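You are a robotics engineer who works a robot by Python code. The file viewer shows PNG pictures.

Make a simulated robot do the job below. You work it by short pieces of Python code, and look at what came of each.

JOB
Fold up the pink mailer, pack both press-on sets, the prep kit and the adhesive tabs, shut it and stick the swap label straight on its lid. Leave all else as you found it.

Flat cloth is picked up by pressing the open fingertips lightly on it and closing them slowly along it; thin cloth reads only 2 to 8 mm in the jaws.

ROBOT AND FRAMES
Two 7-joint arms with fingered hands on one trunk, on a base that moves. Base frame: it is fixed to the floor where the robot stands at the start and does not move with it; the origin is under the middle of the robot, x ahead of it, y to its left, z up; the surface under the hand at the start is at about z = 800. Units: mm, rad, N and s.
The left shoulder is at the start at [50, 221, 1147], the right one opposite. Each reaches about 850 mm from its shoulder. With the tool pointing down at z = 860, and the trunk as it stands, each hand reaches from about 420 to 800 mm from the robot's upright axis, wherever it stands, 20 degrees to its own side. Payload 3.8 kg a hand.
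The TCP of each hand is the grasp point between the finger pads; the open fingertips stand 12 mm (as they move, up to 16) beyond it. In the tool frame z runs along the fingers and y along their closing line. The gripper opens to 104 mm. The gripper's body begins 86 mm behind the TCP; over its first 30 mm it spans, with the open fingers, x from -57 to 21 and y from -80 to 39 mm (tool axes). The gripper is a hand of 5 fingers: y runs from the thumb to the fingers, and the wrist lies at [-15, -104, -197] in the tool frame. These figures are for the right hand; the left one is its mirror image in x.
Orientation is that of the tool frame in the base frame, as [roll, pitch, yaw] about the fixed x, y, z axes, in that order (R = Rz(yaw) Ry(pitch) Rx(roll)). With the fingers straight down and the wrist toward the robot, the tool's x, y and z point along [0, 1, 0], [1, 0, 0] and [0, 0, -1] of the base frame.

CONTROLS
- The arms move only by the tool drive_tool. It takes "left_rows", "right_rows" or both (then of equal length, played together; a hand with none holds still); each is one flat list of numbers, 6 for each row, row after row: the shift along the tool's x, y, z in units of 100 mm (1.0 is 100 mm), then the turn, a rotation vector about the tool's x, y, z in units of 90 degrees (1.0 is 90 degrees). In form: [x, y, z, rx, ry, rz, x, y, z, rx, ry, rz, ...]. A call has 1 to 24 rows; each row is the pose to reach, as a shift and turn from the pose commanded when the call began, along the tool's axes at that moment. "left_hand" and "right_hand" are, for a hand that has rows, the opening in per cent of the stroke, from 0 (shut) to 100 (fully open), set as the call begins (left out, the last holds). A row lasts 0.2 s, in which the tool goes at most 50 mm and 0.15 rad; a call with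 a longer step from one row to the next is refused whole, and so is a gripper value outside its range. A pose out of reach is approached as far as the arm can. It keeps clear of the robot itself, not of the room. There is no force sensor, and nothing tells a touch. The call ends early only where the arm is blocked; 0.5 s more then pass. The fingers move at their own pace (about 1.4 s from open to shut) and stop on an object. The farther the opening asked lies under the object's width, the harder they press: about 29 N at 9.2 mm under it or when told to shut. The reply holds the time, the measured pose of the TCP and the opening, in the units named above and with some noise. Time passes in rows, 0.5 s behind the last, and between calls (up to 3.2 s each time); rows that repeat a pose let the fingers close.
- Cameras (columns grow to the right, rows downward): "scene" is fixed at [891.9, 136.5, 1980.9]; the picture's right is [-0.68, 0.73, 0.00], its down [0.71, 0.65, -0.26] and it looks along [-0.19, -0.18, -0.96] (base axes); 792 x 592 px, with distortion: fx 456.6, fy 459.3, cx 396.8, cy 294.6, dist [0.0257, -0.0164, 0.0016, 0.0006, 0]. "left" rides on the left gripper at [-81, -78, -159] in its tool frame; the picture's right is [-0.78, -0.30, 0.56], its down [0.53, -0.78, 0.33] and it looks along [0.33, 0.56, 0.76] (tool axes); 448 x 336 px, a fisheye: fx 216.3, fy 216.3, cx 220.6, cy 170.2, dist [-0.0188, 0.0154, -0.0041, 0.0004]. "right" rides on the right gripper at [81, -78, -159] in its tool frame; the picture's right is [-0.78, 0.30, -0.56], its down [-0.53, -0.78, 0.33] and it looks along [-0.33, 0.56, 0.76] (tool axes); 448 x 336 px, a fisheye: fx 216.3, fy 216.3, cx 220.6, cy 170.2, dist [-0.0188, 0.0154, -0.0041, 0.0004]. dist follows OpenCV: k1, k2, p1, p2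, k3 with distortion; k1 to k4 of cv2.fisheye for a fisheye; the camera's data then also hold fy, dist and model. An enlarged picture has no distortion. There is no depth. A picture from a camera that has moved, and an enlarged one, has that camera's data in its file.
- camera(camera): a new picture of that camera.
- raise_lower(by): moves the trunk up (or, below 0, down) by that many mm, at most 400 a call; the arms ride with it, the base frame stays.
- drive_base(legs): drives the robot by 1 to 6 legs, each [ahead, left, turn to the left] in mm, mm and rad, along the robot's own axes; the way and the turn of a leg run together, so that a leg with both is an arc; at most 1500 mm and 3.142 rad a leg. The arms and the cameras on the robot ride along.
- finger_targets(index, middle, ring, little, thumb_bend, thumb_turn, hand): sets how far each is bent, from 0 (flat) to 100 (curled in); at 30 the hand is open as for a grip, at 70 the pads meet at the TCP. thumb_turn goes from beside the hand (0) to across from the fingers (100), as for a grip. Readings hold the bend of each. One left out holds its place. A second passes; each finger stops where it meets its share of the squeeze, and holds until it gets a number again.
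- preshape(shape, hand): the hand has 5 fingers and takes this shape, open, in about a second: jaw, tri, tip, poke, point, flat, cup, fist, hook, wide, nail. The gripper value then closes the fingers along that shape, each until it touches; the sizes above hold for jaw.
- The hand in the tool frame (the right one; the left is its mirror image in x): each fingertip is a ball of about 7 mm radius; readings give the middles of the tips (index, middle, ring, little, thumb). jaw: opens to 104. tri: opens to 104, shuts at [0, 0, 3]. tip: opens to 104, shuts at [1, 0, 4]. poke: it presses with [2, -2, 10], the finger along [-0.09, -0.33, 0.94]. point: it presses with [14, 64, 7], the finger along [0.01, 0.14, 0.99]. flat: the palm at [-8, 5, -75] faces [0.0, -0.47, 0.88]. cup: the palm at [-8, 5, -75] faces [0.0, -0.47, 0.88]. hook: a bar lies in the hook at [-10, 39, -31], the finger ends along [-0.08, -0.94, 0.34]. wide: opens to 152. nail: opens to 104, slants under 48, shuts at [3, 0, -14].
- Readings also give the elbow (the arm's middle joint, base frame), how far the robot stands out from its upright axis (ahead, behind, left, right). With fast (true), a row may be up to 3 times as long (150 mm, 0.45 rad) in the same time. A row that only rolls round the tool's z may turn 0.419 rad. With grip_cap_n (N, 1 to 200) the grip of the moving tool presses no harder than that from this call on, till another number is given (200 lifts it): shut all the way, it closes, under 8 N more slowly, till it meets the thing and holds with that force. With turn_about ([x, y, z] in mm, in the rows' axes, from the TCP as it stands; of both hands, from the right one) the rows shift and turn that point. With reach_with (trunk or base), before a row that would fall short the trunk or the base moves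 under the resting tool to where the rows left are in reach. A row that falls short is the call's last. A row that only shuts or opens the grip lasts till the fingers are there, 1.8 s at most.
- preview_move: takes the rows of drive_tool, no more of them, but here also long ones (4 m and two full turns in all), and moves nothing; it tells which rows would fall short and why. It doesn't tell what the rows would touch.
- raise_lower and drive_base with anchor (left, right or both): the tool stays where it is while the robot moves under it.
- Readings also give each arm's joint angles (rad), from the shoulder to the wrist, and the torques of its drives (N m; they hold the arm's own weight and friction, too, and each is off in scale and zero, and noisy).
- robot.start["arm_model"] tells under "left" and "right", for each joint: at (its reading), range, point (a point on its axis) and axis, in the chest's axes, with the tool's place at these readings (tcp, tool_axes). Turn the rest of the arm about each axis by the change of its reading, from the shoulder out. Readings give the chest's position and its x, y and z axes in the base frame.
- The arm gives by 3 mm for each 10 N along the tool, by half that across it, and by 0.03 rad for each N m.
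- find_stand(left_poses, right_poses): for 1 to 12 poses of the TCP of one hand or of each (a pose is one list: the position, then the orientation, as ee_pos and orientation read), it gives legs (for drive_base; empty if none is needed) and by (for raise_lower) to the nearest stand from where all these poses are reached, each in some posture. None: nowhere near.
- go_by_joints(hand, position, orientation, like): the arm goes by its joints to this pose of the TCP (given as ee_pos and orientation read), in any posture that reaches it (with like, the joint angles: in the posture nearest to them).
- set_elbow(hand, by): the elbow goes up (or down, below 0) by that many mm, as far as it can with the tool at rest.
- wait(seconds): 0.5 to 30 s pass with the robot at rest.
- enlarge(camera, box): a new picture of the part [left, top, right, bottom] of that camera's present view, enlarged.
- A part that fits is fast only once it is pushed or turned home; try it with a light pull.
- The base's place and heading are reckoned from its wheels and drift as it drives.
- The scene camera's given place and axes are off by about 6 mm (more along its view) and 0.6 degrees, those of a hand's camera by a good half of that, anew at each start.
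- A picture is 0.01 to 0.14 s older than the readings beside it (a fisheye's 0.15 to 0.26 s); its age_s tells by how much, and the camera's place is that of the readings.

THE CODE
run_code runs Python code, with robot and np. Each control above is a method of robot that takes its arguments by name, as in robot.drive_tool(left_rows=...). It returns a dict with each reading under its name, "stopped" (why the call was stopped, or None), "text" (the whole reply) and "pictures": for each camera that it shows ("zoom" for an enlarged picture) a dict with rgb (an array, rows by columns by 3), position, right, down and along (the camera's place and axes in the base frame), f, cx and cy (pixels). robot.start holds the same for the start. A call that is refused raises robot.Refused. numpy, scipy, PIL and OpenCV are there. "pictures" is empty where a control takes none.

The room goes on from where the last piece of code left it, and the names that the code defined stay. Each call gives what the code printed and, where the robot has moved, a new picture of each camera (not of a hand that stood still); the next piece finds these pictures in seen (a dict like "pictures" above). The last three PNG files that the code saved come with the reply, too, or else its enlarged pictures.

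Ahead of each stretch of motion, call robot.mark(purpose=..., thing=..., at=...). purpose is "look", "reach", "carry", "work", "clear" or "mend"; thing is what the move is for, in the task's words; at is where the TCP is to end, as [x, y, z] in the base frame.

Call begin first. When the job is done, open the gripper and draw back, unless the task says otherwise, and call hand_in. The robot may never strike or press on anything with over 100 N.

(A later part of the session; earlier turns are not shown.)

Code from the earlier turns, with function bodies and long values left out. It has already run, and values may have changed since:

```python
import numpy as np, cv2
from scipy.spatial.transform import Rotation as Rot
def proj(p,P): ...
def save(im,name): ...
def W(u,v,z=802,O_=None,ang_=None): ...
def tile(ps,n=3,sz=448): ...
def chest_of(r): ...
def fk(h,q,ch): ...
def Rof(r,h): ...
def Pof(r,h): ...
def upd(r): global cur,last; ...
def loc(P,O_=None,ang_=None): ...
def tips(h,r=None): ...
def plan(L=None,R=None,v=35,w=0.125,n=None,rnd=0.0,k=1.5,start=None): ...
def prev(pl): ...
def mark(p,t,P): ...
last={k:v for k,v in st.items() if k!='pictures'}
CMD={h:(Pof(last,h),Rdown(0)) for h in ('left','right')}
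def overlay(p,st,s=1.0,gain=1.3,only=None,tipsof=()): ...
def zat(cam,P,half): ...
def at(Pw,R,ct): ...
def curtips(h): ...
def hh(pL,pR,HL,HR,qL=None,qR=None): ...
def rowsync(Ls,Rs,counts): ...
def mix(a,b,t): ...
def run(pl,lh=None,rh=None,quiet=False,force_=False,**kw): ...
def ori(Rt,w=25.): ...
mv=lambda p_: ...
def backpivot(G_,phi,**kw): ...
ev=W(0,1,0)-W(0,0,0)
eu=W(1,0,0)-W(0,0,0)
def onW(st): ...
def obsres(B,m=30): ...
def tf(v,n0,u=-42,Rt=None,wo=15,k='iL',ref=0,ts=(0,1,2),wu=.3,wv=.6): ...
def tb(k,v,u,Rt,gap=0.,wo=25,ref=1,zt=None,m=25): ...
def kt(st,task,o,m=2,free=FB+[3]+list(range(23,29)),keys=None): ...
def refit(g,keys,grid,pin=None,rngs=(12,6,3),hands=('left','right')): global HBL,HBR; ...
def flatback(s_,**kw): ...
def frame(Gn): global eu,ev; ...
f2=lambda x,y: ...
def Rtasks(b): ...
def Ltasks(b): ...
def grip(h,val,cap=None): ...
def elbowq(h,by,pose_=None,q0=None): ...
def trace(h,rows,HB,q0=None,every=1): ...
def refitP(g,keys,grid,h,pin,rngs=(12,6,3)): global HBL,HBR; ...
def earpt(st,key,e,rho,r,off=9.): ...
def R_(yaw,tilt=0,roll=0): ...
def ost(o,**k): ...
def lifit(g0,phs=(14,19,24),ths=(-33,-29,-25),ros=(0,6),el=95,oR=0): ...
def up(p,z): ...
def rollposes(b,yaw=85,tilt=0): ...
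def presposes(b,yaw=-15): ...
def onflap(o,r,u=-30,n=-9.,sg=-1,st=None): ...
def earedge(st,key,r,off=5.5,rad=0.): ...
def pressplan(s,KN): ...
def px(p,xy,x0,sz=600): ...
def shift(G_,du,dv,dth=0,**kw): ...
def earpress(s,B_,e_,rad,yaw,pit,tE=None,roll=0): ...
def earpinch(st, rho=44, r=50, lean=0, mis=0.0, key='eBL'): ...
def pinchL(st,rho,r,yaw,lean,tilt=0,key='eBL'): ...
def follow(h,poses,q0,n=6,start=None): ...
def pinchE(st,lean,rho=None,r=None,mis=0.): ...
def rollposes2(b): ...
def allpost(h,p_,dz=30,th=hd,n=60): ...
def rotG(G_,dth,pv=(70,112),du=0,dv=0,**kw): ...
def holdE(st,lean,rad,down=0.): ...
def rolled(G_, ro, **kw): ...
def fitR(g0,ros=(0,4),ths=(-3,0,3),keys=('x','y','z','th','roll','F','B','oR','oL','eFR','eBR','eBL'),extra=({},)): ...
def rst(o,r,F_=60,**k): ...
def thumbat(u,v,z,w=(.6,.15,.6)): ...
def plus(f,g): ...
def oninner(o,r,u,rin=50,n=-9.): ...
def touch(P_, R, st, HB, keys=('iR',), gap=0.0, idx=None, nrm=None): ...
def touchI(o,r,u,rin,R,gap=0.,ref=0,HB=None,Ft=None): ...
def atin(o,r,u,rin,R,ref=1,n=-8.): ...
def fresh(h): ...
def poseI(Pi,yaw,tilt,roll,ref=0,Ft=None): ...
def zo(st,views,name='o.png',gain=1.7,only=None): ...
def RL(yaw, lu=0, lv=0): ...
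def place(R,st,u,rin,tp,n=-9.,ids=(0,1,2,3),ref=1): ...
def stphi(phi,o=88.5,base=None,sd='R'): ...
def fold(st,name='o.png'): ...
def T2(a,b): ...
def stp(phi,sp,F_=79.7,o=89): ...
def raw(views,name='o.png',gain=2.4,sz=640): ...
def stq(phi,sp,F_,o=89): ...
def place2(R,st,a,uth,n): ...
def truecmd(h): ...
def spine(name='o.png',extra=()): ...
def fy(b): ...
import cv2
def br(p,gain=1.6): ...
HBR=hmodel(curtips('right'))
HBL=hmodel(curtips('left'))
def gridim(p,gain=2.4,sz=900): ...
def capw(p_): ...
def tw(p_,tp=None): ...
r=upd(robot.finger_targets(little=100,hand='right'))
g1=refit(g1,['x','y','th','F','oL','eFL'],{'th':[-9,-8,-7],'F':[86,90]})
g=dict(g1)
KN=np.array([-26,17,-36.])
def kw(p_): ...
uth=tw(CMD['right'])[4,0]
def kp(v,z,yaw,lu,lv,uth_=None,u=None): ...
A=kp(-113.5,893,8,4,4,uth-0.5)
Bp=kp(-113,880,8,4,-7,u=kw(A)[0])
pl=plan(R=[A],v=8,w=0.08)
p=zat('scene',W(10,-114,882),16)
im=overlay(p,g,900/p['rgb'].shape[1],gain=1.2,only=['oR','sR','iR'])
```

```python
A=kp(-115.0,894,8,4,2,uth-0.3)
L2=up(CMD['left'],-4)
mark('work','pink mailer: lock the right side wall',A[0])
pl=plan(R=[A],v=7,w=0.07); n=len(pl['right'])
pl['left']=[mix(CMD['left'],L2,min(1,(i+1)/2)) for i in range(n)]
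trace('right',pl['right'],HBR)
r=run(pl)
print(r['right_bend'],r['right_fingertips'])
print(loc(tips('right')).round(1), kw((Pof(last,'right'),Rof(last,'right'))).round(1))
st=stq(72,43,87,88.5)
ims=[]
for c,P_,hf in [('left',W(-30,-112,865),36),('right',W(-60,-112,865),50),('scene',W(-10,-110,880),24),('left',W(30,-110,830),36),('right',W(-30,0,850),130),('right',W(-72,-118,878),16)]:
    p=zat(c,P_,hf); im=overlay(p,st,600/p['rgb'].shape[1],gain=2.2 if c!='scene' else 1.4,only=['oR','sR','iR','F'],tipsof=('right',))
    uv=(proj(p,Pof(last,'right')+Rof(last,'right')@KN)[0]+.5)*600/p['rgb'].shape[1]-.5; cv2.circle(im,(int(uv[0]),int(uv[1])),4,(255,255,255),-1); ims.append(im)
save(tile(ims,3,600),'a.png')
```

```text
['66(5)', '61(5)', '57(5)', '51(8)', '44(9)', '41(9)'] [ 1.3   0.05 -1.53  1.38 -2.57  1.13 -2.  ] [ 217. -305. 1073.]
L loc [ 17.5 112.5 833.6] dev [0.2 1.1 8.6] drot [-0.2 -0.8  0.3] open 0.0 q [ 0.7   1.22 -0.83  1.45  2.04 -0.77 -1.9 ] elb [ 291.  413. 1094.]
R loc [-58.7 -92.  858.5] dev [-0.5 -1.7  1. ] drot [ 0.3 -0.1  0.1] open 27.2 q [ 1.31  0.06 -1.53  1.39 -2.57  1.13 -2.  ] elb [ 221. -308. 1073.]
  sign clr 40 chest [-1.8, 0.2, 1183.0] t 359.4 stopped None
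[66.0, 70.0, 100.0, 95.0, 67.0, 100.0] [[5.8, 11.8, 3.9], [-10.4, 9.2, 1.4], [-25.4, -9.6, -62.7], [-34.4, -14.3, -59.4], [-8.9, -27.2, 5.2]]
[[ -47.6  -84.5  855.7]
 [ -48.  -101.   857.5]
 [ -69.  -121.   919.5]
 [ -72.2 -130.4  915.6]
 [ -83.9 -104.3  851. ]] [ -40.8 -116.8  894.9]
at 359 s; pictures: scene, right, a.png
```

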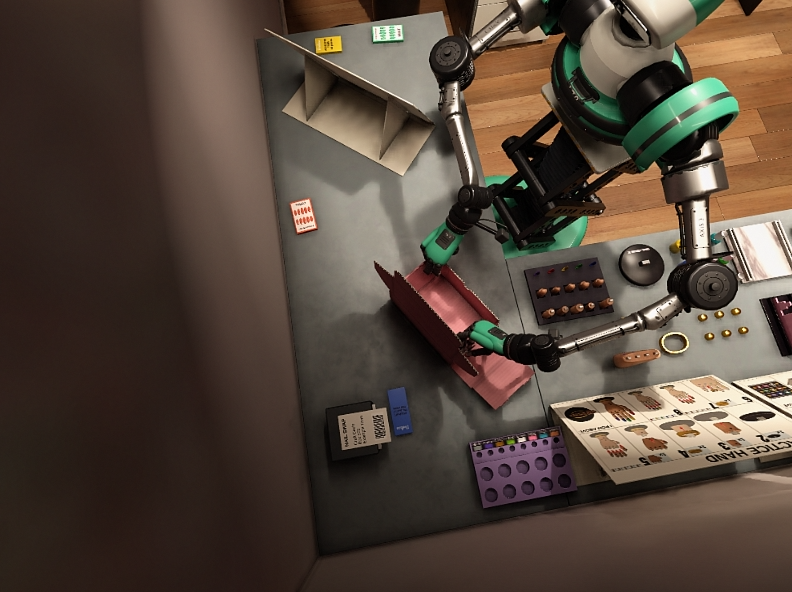

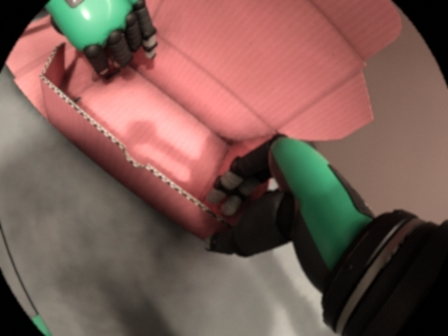

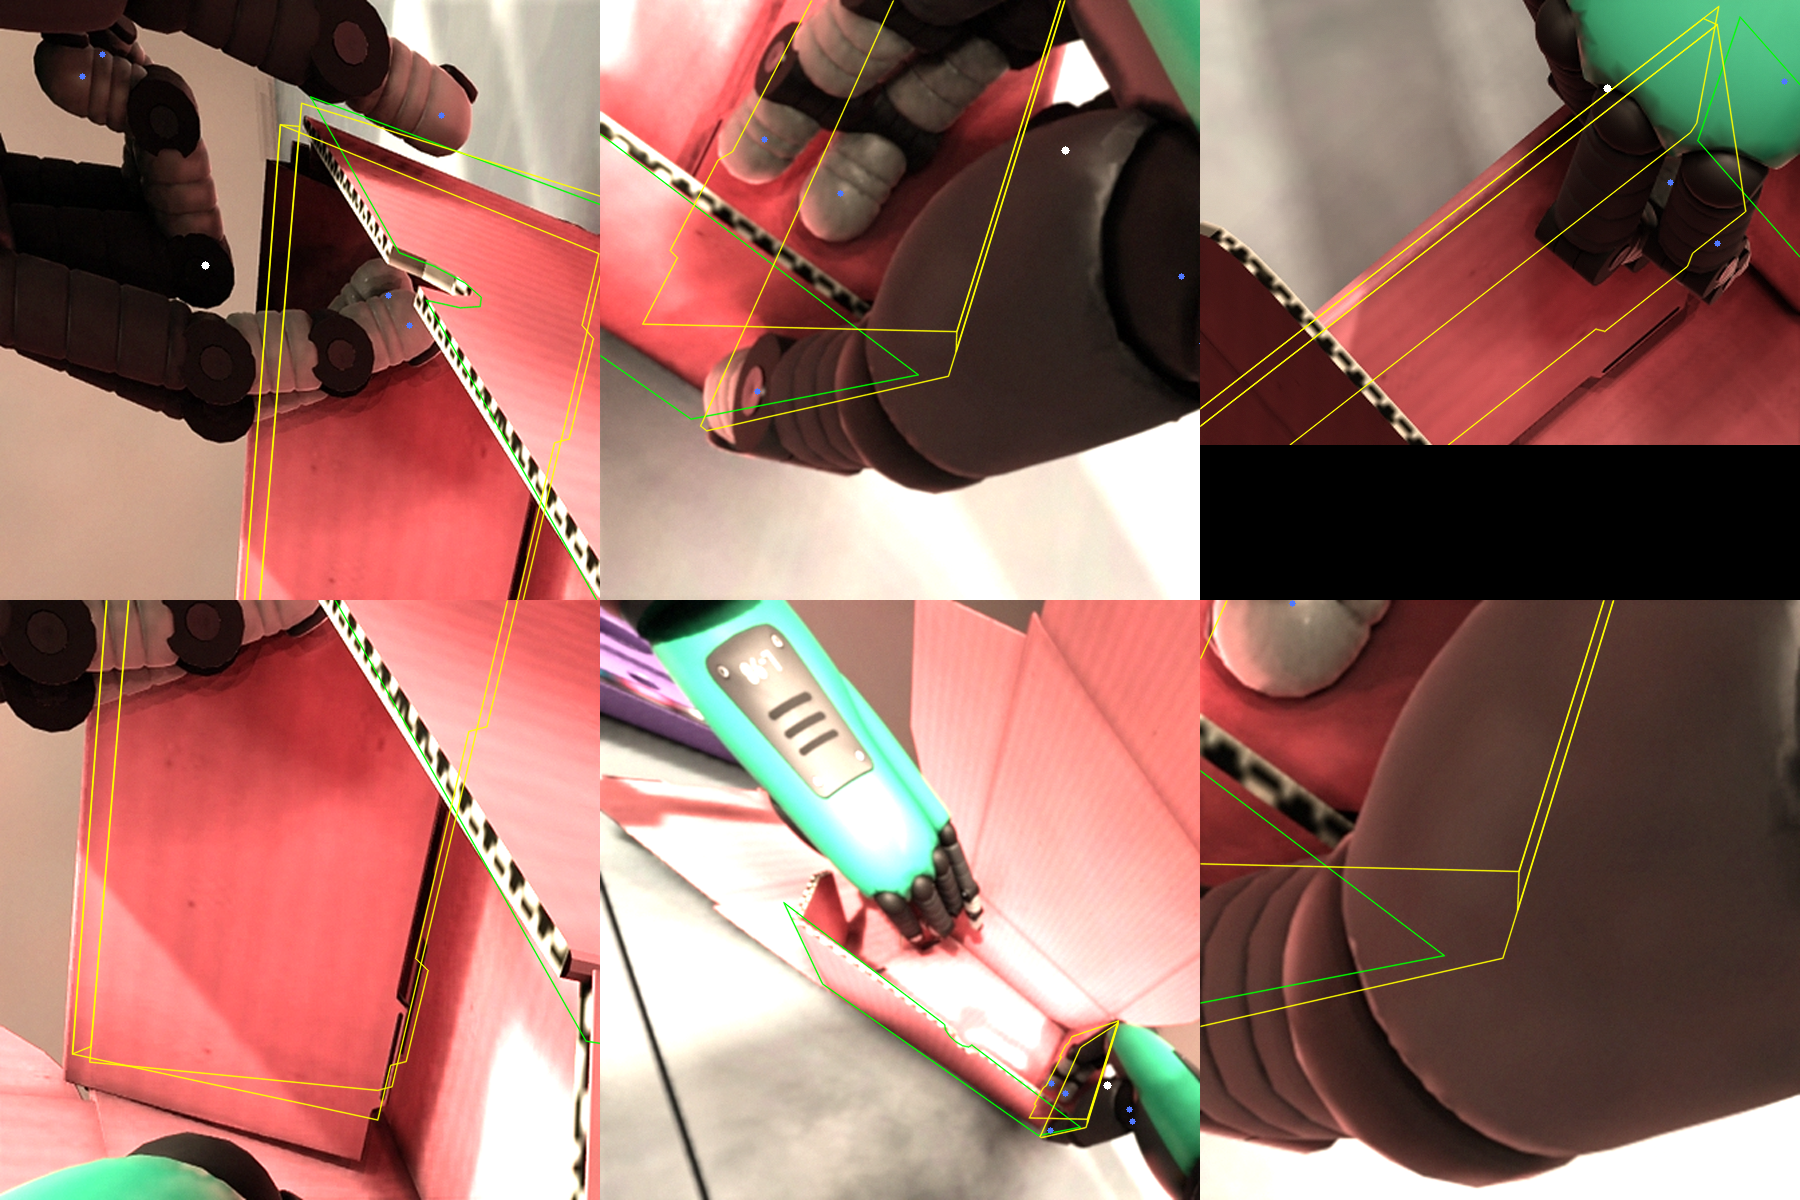

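```python
print(fresh('right').round(1))
g0=dict(g,F=86,eFL=58,sR=43,iR=70+180-88.5-43)
g1=refit(g0,['x','y','th','oL'],{'th':[-8,-7,-6,-5,-4],'x':[616,618,620],'y':[47,45]})
g=dict(g1); frame(g)
print(loc(tips('right')).round(1), kw((Pof(last,'right'),Rof(last,'right'))).round(1), kw(CMD['right']).round(1))
def view(st,views,name='a.png',only=['oR','sR','iR','F']):
    ims=[]
    for c,P_,hf in views:
        p=zat(c,P_,hf); im=overlay(p,st,600/p['rgb'].shape[1],gain=2.2 if c!='scene' else 1.4,only=only,tipsof=('right',))
        uv=(proj(p,Pof(last,'right')+Rof(last,'right')@KN)[0]+.5)*600/p['rgb'].shape[1]-.5; cv2.circle(im,(int(uv[0]),int(uv[1])),4,(255,255,255),-1); ims.append(im)
    save(tile(ims,3,600),name)
view(g,[('left',W(-30,-112,865),36),('right',W(-40,-112,865),60),('scene',W(-10,-110,880),24),('left',W(30,-110,830),36),('right',W(-30,0,850),130),('scene',W(74,-118,840),24)])
```

```text
[[  5.7  11.6   4.5]
 [ -9.2   9.    0.9]
 [-24.8 -10.3 -63.1]
 [-33.9 -15.5 -59.7]
 [ -8.6 -27.4   5.3]]
{'x': 619.65, 'y': 43.84, 'th': -6.32, 'oL': 9.07} n 94 rms 0.96
[[ -54.9  -79.9  855. ]
 [ -56.2  -95.2  858. ]
 [ -78.2 -115.1  919.8]
 [ -82.2 -124.6  915.8]
 [ -92.1  -98.2  850.9]] [ -49.1 -112.4  894.9] [ -48.6 -110.6  894. ]
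at 359 s; pictures: scene, a.png
```

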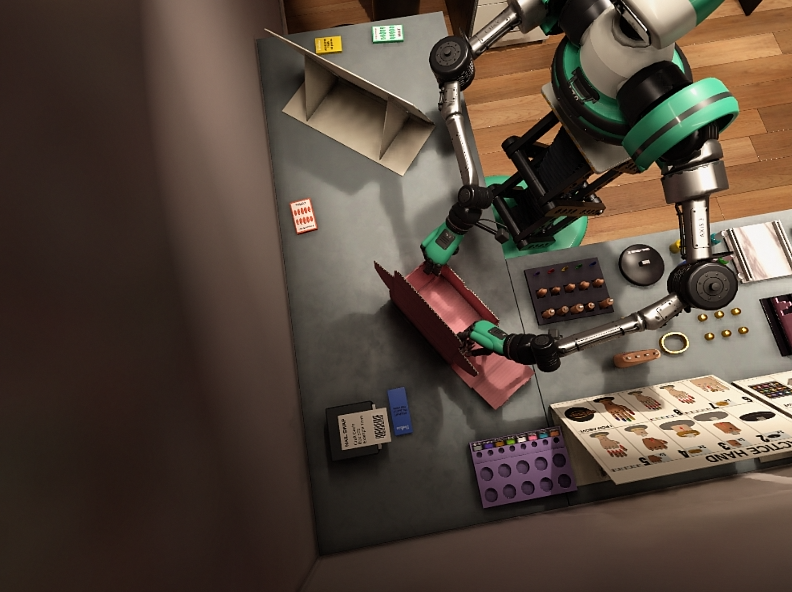

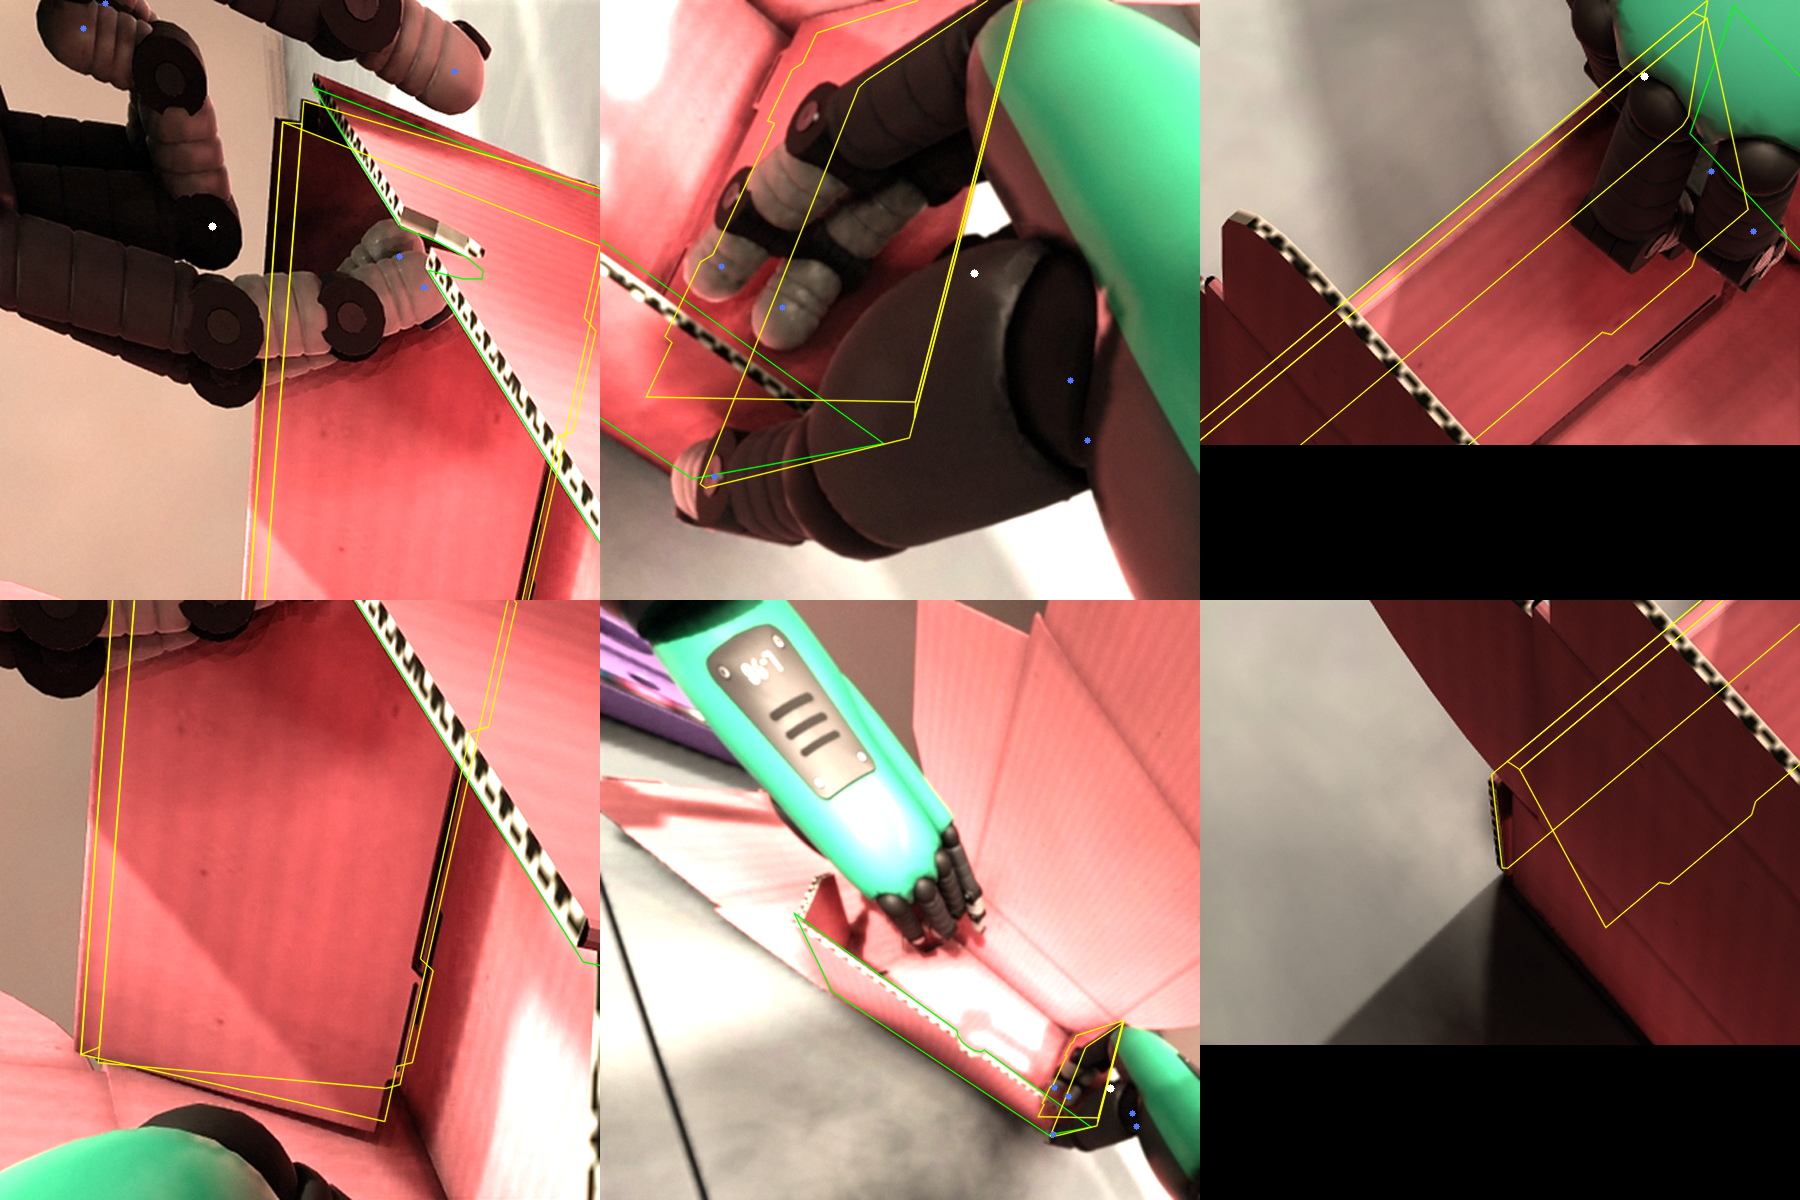

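```python
tp=curtips('right')
print(np.degrees(Rot.from_matrix(CMD['right'][1]@RL(6,4,2).T).as_rotvec()).round(1))
u0=kw(CMD['right'])[0]
A1=kp(-113.3,889,7,4,7.5,u=u0+4.5); A2=kp(-112.3,877,7,4,6,u=u0+4.5)
print(tw(A1).round(1))
pl=rowsync(None,[A1,A2],[3,4]); trace('right',pl['right'],HBR)
t0=np.array(last['right_joint torques'])
r=run(pl)
print(r['right_bend'],r['right_fingertips'],np.array(last['right_joint torques'])-t0)
print(loc(tips('right')).round(1), kw((Pof(last,'right'),Rof(last,'right'))).round(1), kw(CMD['right']).round(1))
st=stq(72,60,85,89)
view(st,[('left',W(-40,-112,875),26),('right',W(-40,-112,865),60),('scene',W(-10,-110,880),24),('left',W(30,-110,830),36),('left',W(66,-112,876),14),('scene',W(74,-118,840),24)])
```

```text
[-0.1 -0.1  0. ]
[[ -50.4  -77.4  852.3]
 [ -51.5  -92.9  853.8]
 [ -73.1 -118.7  913.6]
 [ -76.9 -127.8  908.7]
 [ -87.3  -95.8  846.5]]
['37(9)', '33(9)', '30(9)', '30(9)', '31(9)', '32(9)', '33(9)'] [ 1.27  0.08 -1.53  1.36 -2.57  1.03 -2.  ] [ 210. -311. 1064.]
L loc [ 15.4 113.6 833.8] dev [-1.3 -0.1  8.8] drot [-0.2 -0.8  0.3] open 0.0 q [ 0.7   1.22 -0.83  1.45  2.04 -0.77 -1.91] elb [ 292.  414. 1090.]
R loc [-60.5 -84.5 851.3] dev [1.1 0.3 8.9] drot [-0.8 -0.8 -0. ] open 27.2 q [ 1.28  0.08 -1.53  1.38 -2.58  1.05 -2.  ] elb [ 215. -314. 1067.]
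  sign clr 33 chest [-2.3, -0.9, 1182.6] t 361.4 stopped None
[66.0, 67.0, 100.0, 100.0, 67.0, 100.0] [[5.8, 11.8, 3.9], [-11.6, 13.2, 2.2], [-25.4, -9.6, -62.7], [-36.5, -9.7, -67.0], [-8.9, -27.2, 5.2]] [-6.75  1.28 -5.32 -1.78  1.55  0.76  0.26]
[[ -49.2  -77.1  849. ]
 [ -45.8  -94.3  849.4]
 [ -72.3 -116.5  910.5]
 [ -71.4 -127.9  913.9]
 [ -85.9  -96.   842.8]] [ -43.6 -111.6  886.5] [ -44.1 -112.3  877. ]
at 361 s; pictures: scene, right, a.png
```

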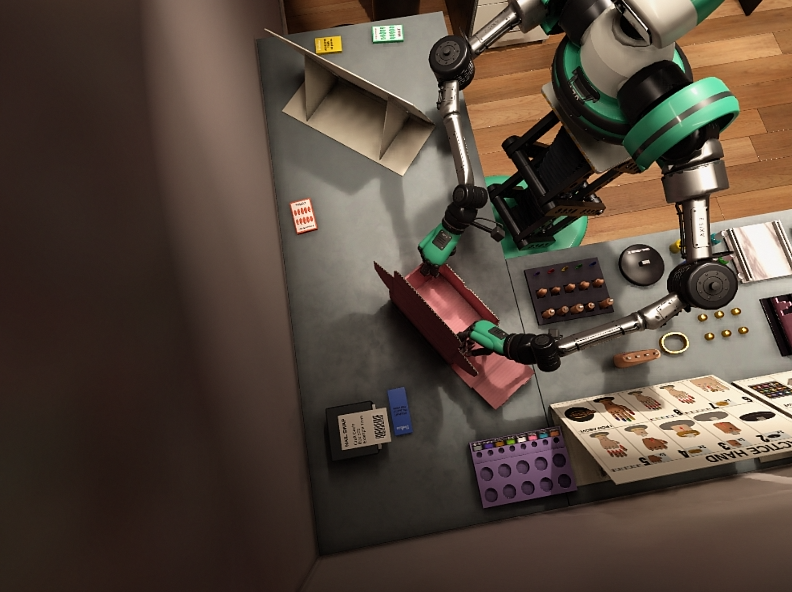

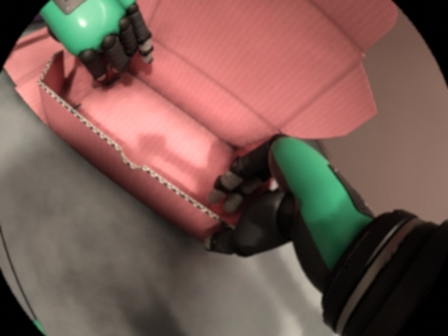

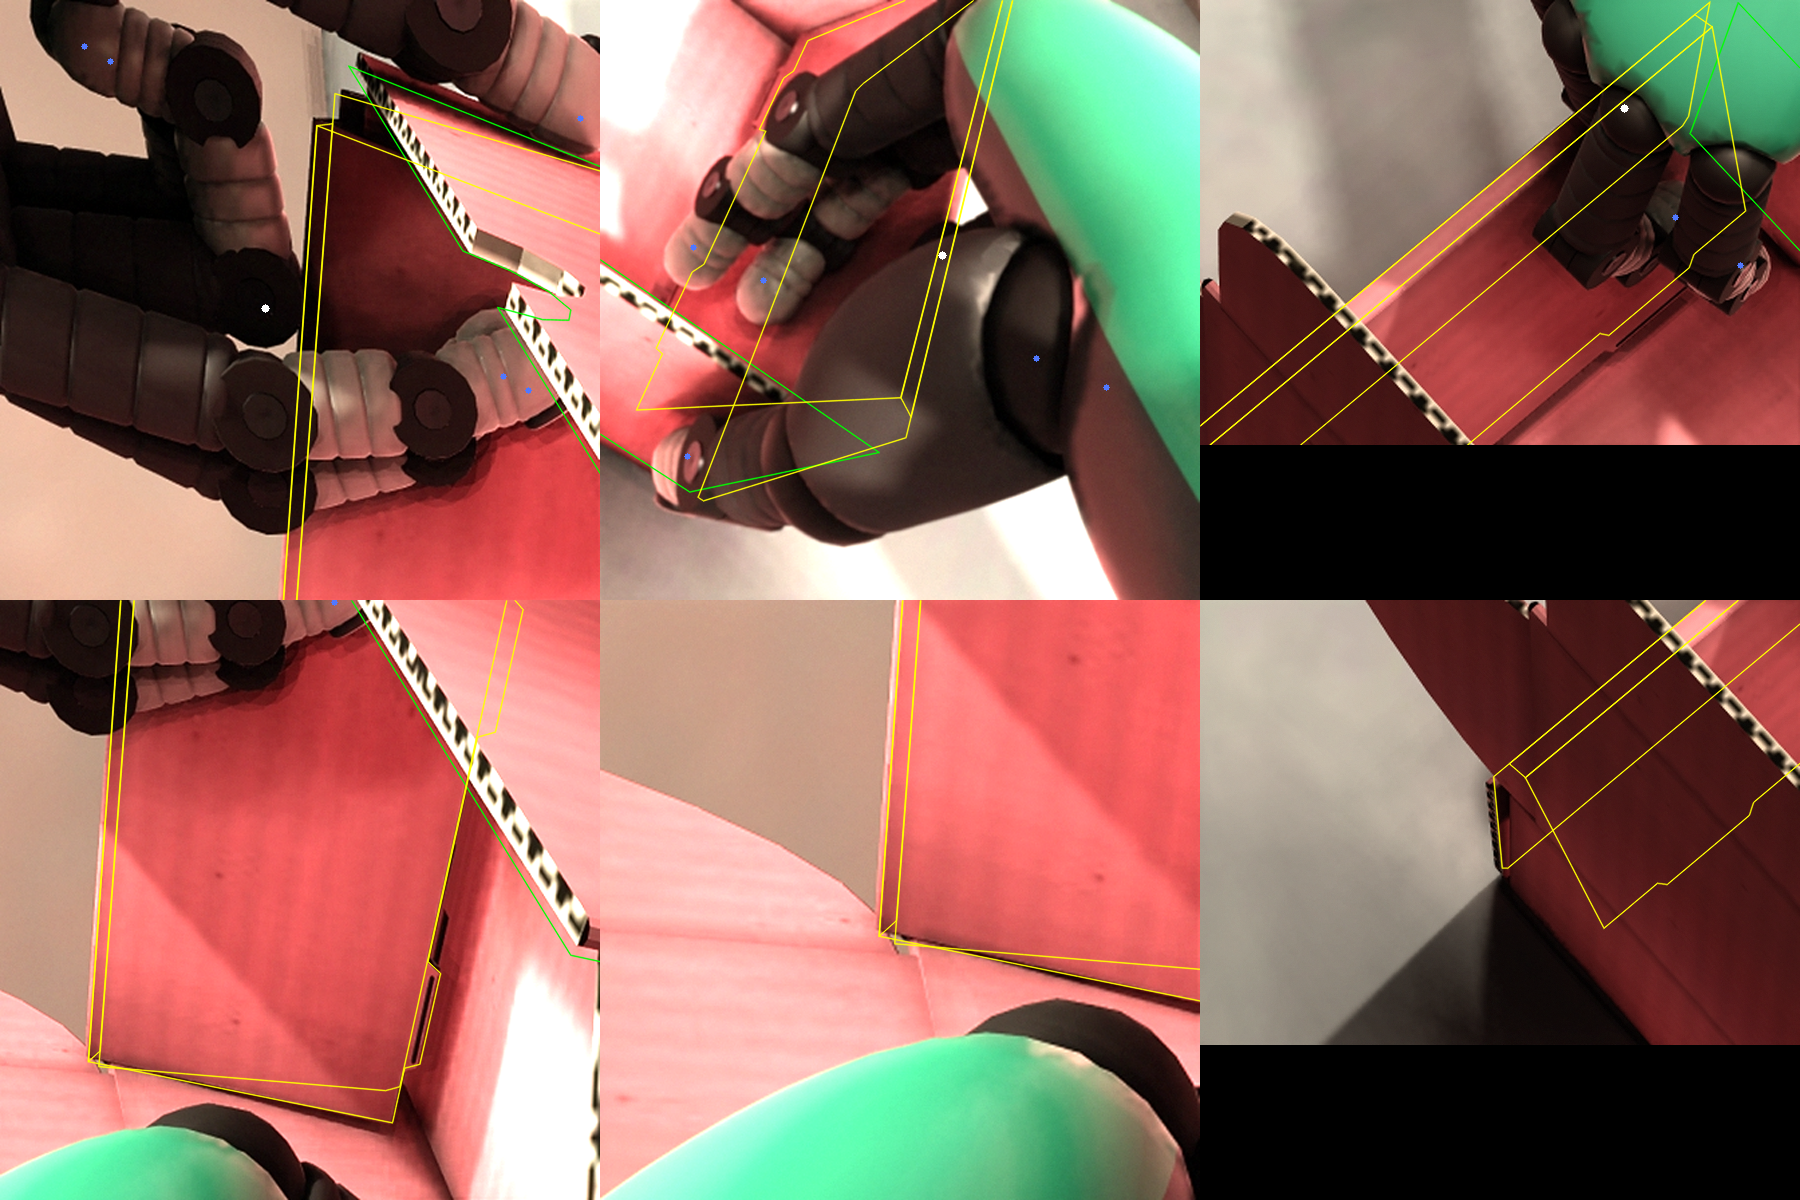

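```python
def force(h,dt):
    p,R,pts,axs=fk(h,np.array(last[h+'_joint angles']),chest_of(last)); c=p+R@KN
    J=np.cross(axs,c-pts)/1000.; f=-np.linalg.lstsq(J,dt,rcond=None)[0]; return np.array([f@eu,f@ev,f[2]]).round(1)
print('force on hand',force('right',np.array(last['right_joint torques'])-t0))
uk=kw(CMD['right'])[0]
A3=kp(-112.6,873,7,6,-4,u=uk); A4=kp(-112.6,871,7,6.5,-9,u=uk)
print(tw(up(A4,14)).round(1))
pl=rowsync(None,[A3,A4],[5,3]); trace('right',pl['right'],HBR)
r=run(pl)
print(r['right_bend'],r['right_fingertips'],force('right',np.array(last['right_joint torques'])-t0))
print(loc(tips('right')).round(1), kw((Pof(last,'right'),Rof(last,'right'))).round(1), kw(CMD['right']).round(1))
st=stq(87,70,86,89.5)
view(st,[('left',W(-40,-112,875),26),('right',W(-40,-112,865),60),('scene',W(-10,-110,880),24),('left',W(40,-110,810),22),('left',W(66,-112,876),14),('right',W(-72,-115,877),16)])
```

```text
force on hand [-0.3 -0.9 13.6]
[[ -48.6  -88.4  840. ]
 [ -45.3 -105.   844.7]
 [ -73.4 -111.5  908.7]
 [ -72.7 -121.7  914.7]
 [ -85.1 -108.4  837.6]]
['36(9)', '39(9)', '43(9)', '46(9)', '49(8)', '51(8)', '53(8)', '55(8)'] [ 1.31 -0.04 -1.63  1.27 -2.65  1.18 -2.03] [ 223. -281. 1074.]
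L loc [ 15.1 113.8 833.4] dev [-1.6  0.   8.4] drot [-0.3 -0.8  0.2] open 0.0 q [ 0.7   1.22 -0.83  1.45  2.04 -0.77 -1.91] elb [ 292.  414. 1090.]
R loc [-60.8 -90.5 842.7] dev [-0.8  4.6 13. ] drot [-0.7 -1.1  0.2] open 27.5 q [ 1.36 -0.04 -1.66  1.3  -2.63  1.19 -2.  ] elb [ 231. -279. 1084.]
  sign clr 56 chest [-3.0, 1.0, 1183.1] t 363.3 stopped None
[66.0, 68.0, 100.0, 100.0, 68.0, 100.0] [[5.8, 11.8, 3.9], [-12.6, 10.9, 2.1], [-25.8, -9.7, -61.8], [-36.5, -9.7, -67.0], [-9.2, -27.9, 5.1]] [-3.8  3.6 21.5]
[[ -49.3  -83.8  839.1]
 [ -48.2 -101.6  844.2]
 [ -75.5 -106.8  906.7]
 [ -74.9 -116.4  913.7]
 [ -86.4 -104.3  836.3]] [ -45.7 -107.5  884.5] [ -44.1 -112.6  871. ]
at 363 s; pictures: scene, right, a.png
```

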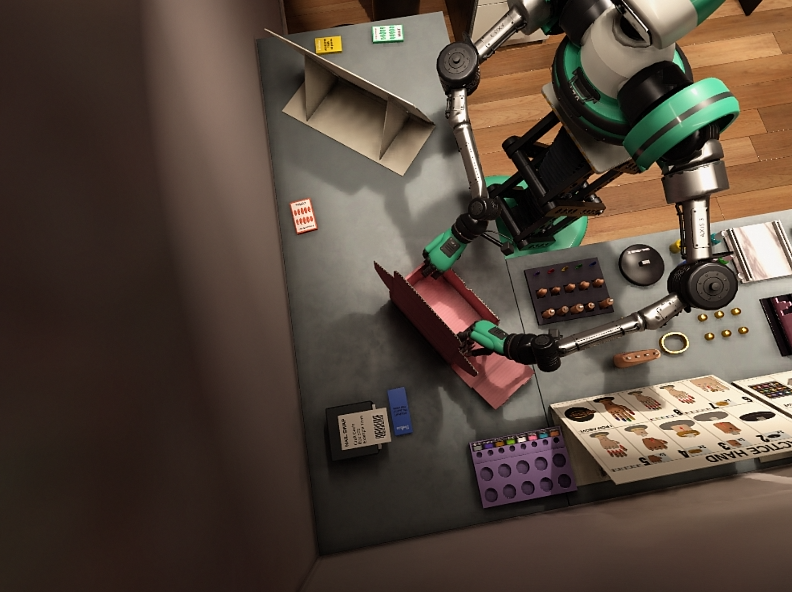

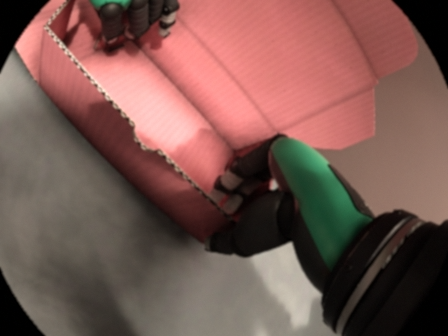

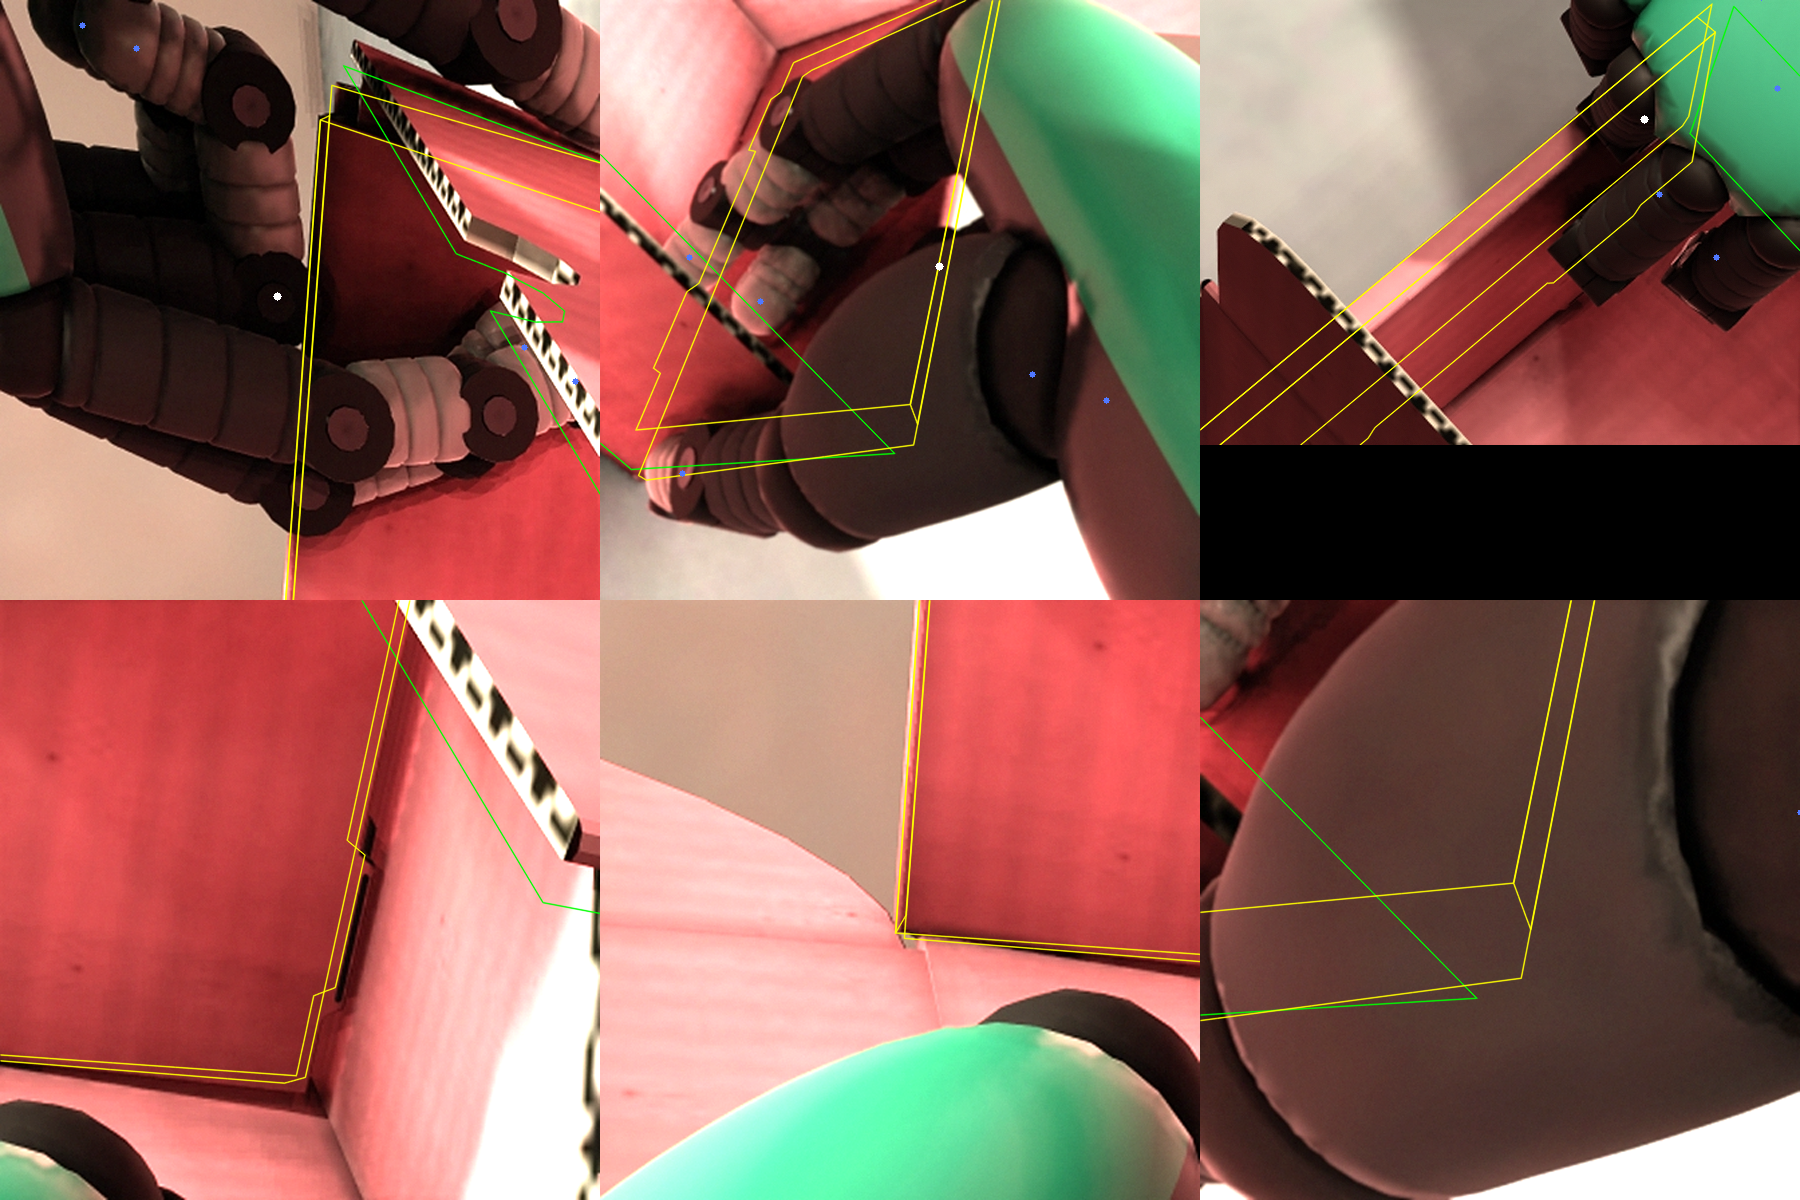

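```python
raw([('left',W(-72,-115,877),12),('left',W(66,-112,876),12),('left',W(40,-110,806),16),('scene',W(10,-110,850),16),('scene',W(74,-118,850),16),('right',W(20,-112,810),30)],'a.png',gain=2.6,sz=600)
g1=refit(dict(g,F=84,sR=70,iR=83+180-89.5-70,oR=89.5),['x','y','th','oL','F'],{'th':[-7,-6,-5],'F':[82,85]})
```

```text
{'x': 619.7, 'y': 43.74, 'th': -6.52, 'oL': 10.11, 'F': 86.95} n 100 rms 0.66
at 363 s; pictures: a.png
```

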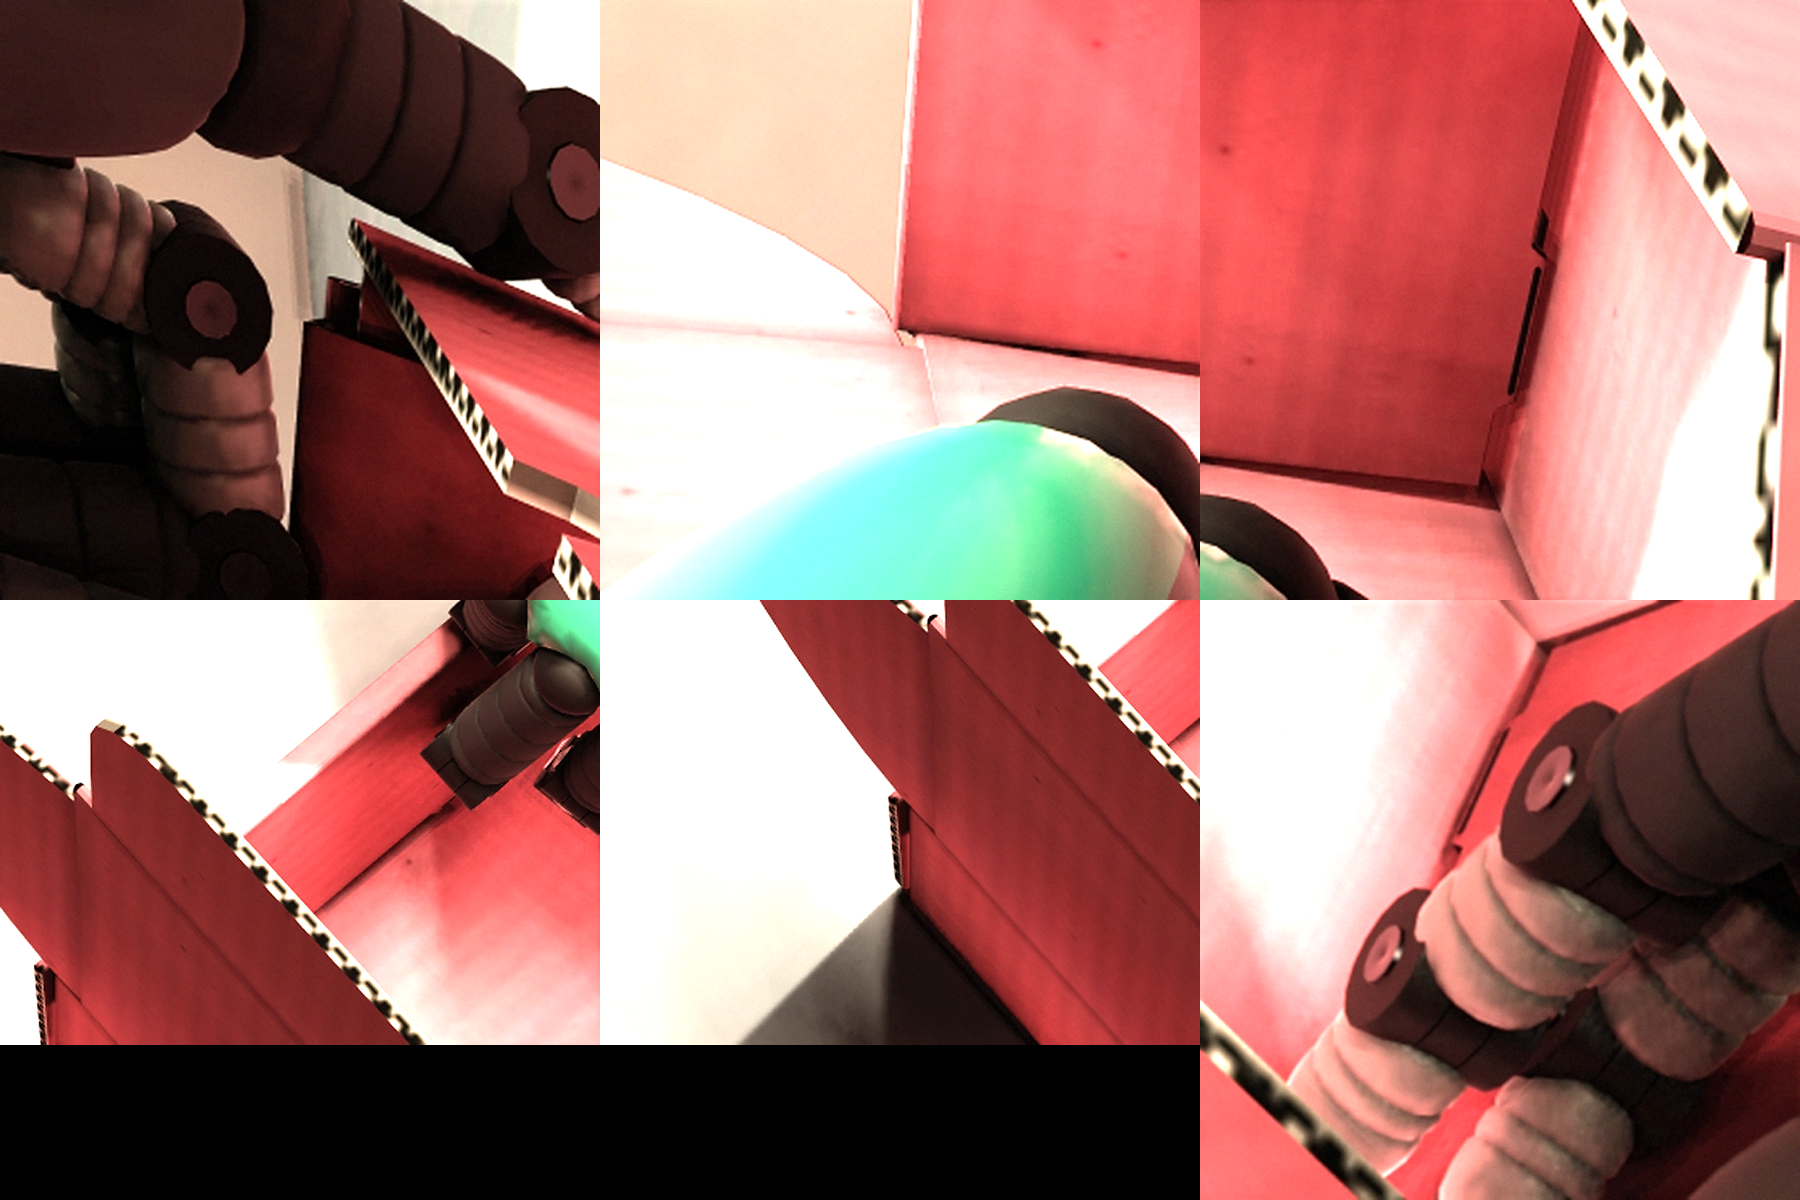

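```python
tp=curtips('right')
PV=np.array([-30,17,-30.]); Pw=CMD['right'][0]+CMD['right'][1]@PV
A5=at(Pw,RL(23,9,-10.5),PV); A6=up(A5,-5)
d=Pof(last,'right')-CMD['right'][0]
print(tw((A5[0]+d,A5[1])).round(1),kw((A5[0]+d,A5[1])).round(1))
pl=rowsync(None,[A5,A6],[6,3]); trace('right',pl['right'],HBR)
r=run(pl)
print(r['right_bend'],r['right_fingertips'],force('right',np.array(last['right_joint torques'])-t0))
print(loc(tips('right')).round(1), kw((Pof(last,'right'),Rof(last,'right'))).round(1), kw(CMD['right']).round(1))
raw([('left',W(-60,-115,877),18),('left',W(66,-112,876),12),('left',W(40,-110,806),16),('scene',W(-10,-110,860),16),('right',W(-72,-115,877),20),('right',W(20,-112,810),30)],'a.png',gain=2.2,sz=600)
```

```text
[[ -57.   -89.1  837.3]
 [ -51.  -105.5  843.2]
 [ -74.6 -114.3  906.8]
 [ -71.3 -122.9  914.3]
 [ -87.1 -119.   836.8]] [ -46.2 -108.2  883.7]
['53(8)', '51(8)', '48(9)', '44(9)', '40(9)', '37(9)', '37(9)', '37(9)', '37(9)'] [ 1.37  0.06 -1.71  1.35 -2.55  0.99 -2.26] [ 219. -307. 1087.]
L loc [ 15.  113.8 833.3] dev [-1.7  0.   8.3] drot [-0.3 -0.8  0.2] open 0.0 q [ 0.7   1.22 -0.83  1.45  2.04 -0.77 -1.91] elb [ 294.  410. 1087.]
R loc [-64.7 -96.6 840.4] dev [ 0.6  6.4 16.8] drot [-0.7 -1.7  0.2] open 27.4 q [ 1.4   0.05 -1.71  1.39 -2.57  1.02 -2.24] elb [ 226. -310. 1096.]
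  sign clr 42 chest [-3.4, 1.0, 1183.3] t 365.3 stopped None
[66.0, 67.0, 100.0, 100.0, 68.0, 100.0] [[5.8, 11.8, 3.9], [-11.8, 11.6, 2.4], [-24.0, -10.3, -61.9], [-36.5, -9.7, -67.0], [-9.2, -27.9, 5.1]] [-4.8  3.3 28.6]
[[ -55.5  -87.2  836.3]
 [ -49.3 -102.7  842.1]
 [ -76.5 -110.5  905.1]
 [ -72.1 -120.4  913.1]
 [ -85.5 -117.3  835.1]] [ -46.1 -105.9  883.2] [ -45.4 -112.8  865.7]
at 365 s; pictures: scene, right, a.png
```

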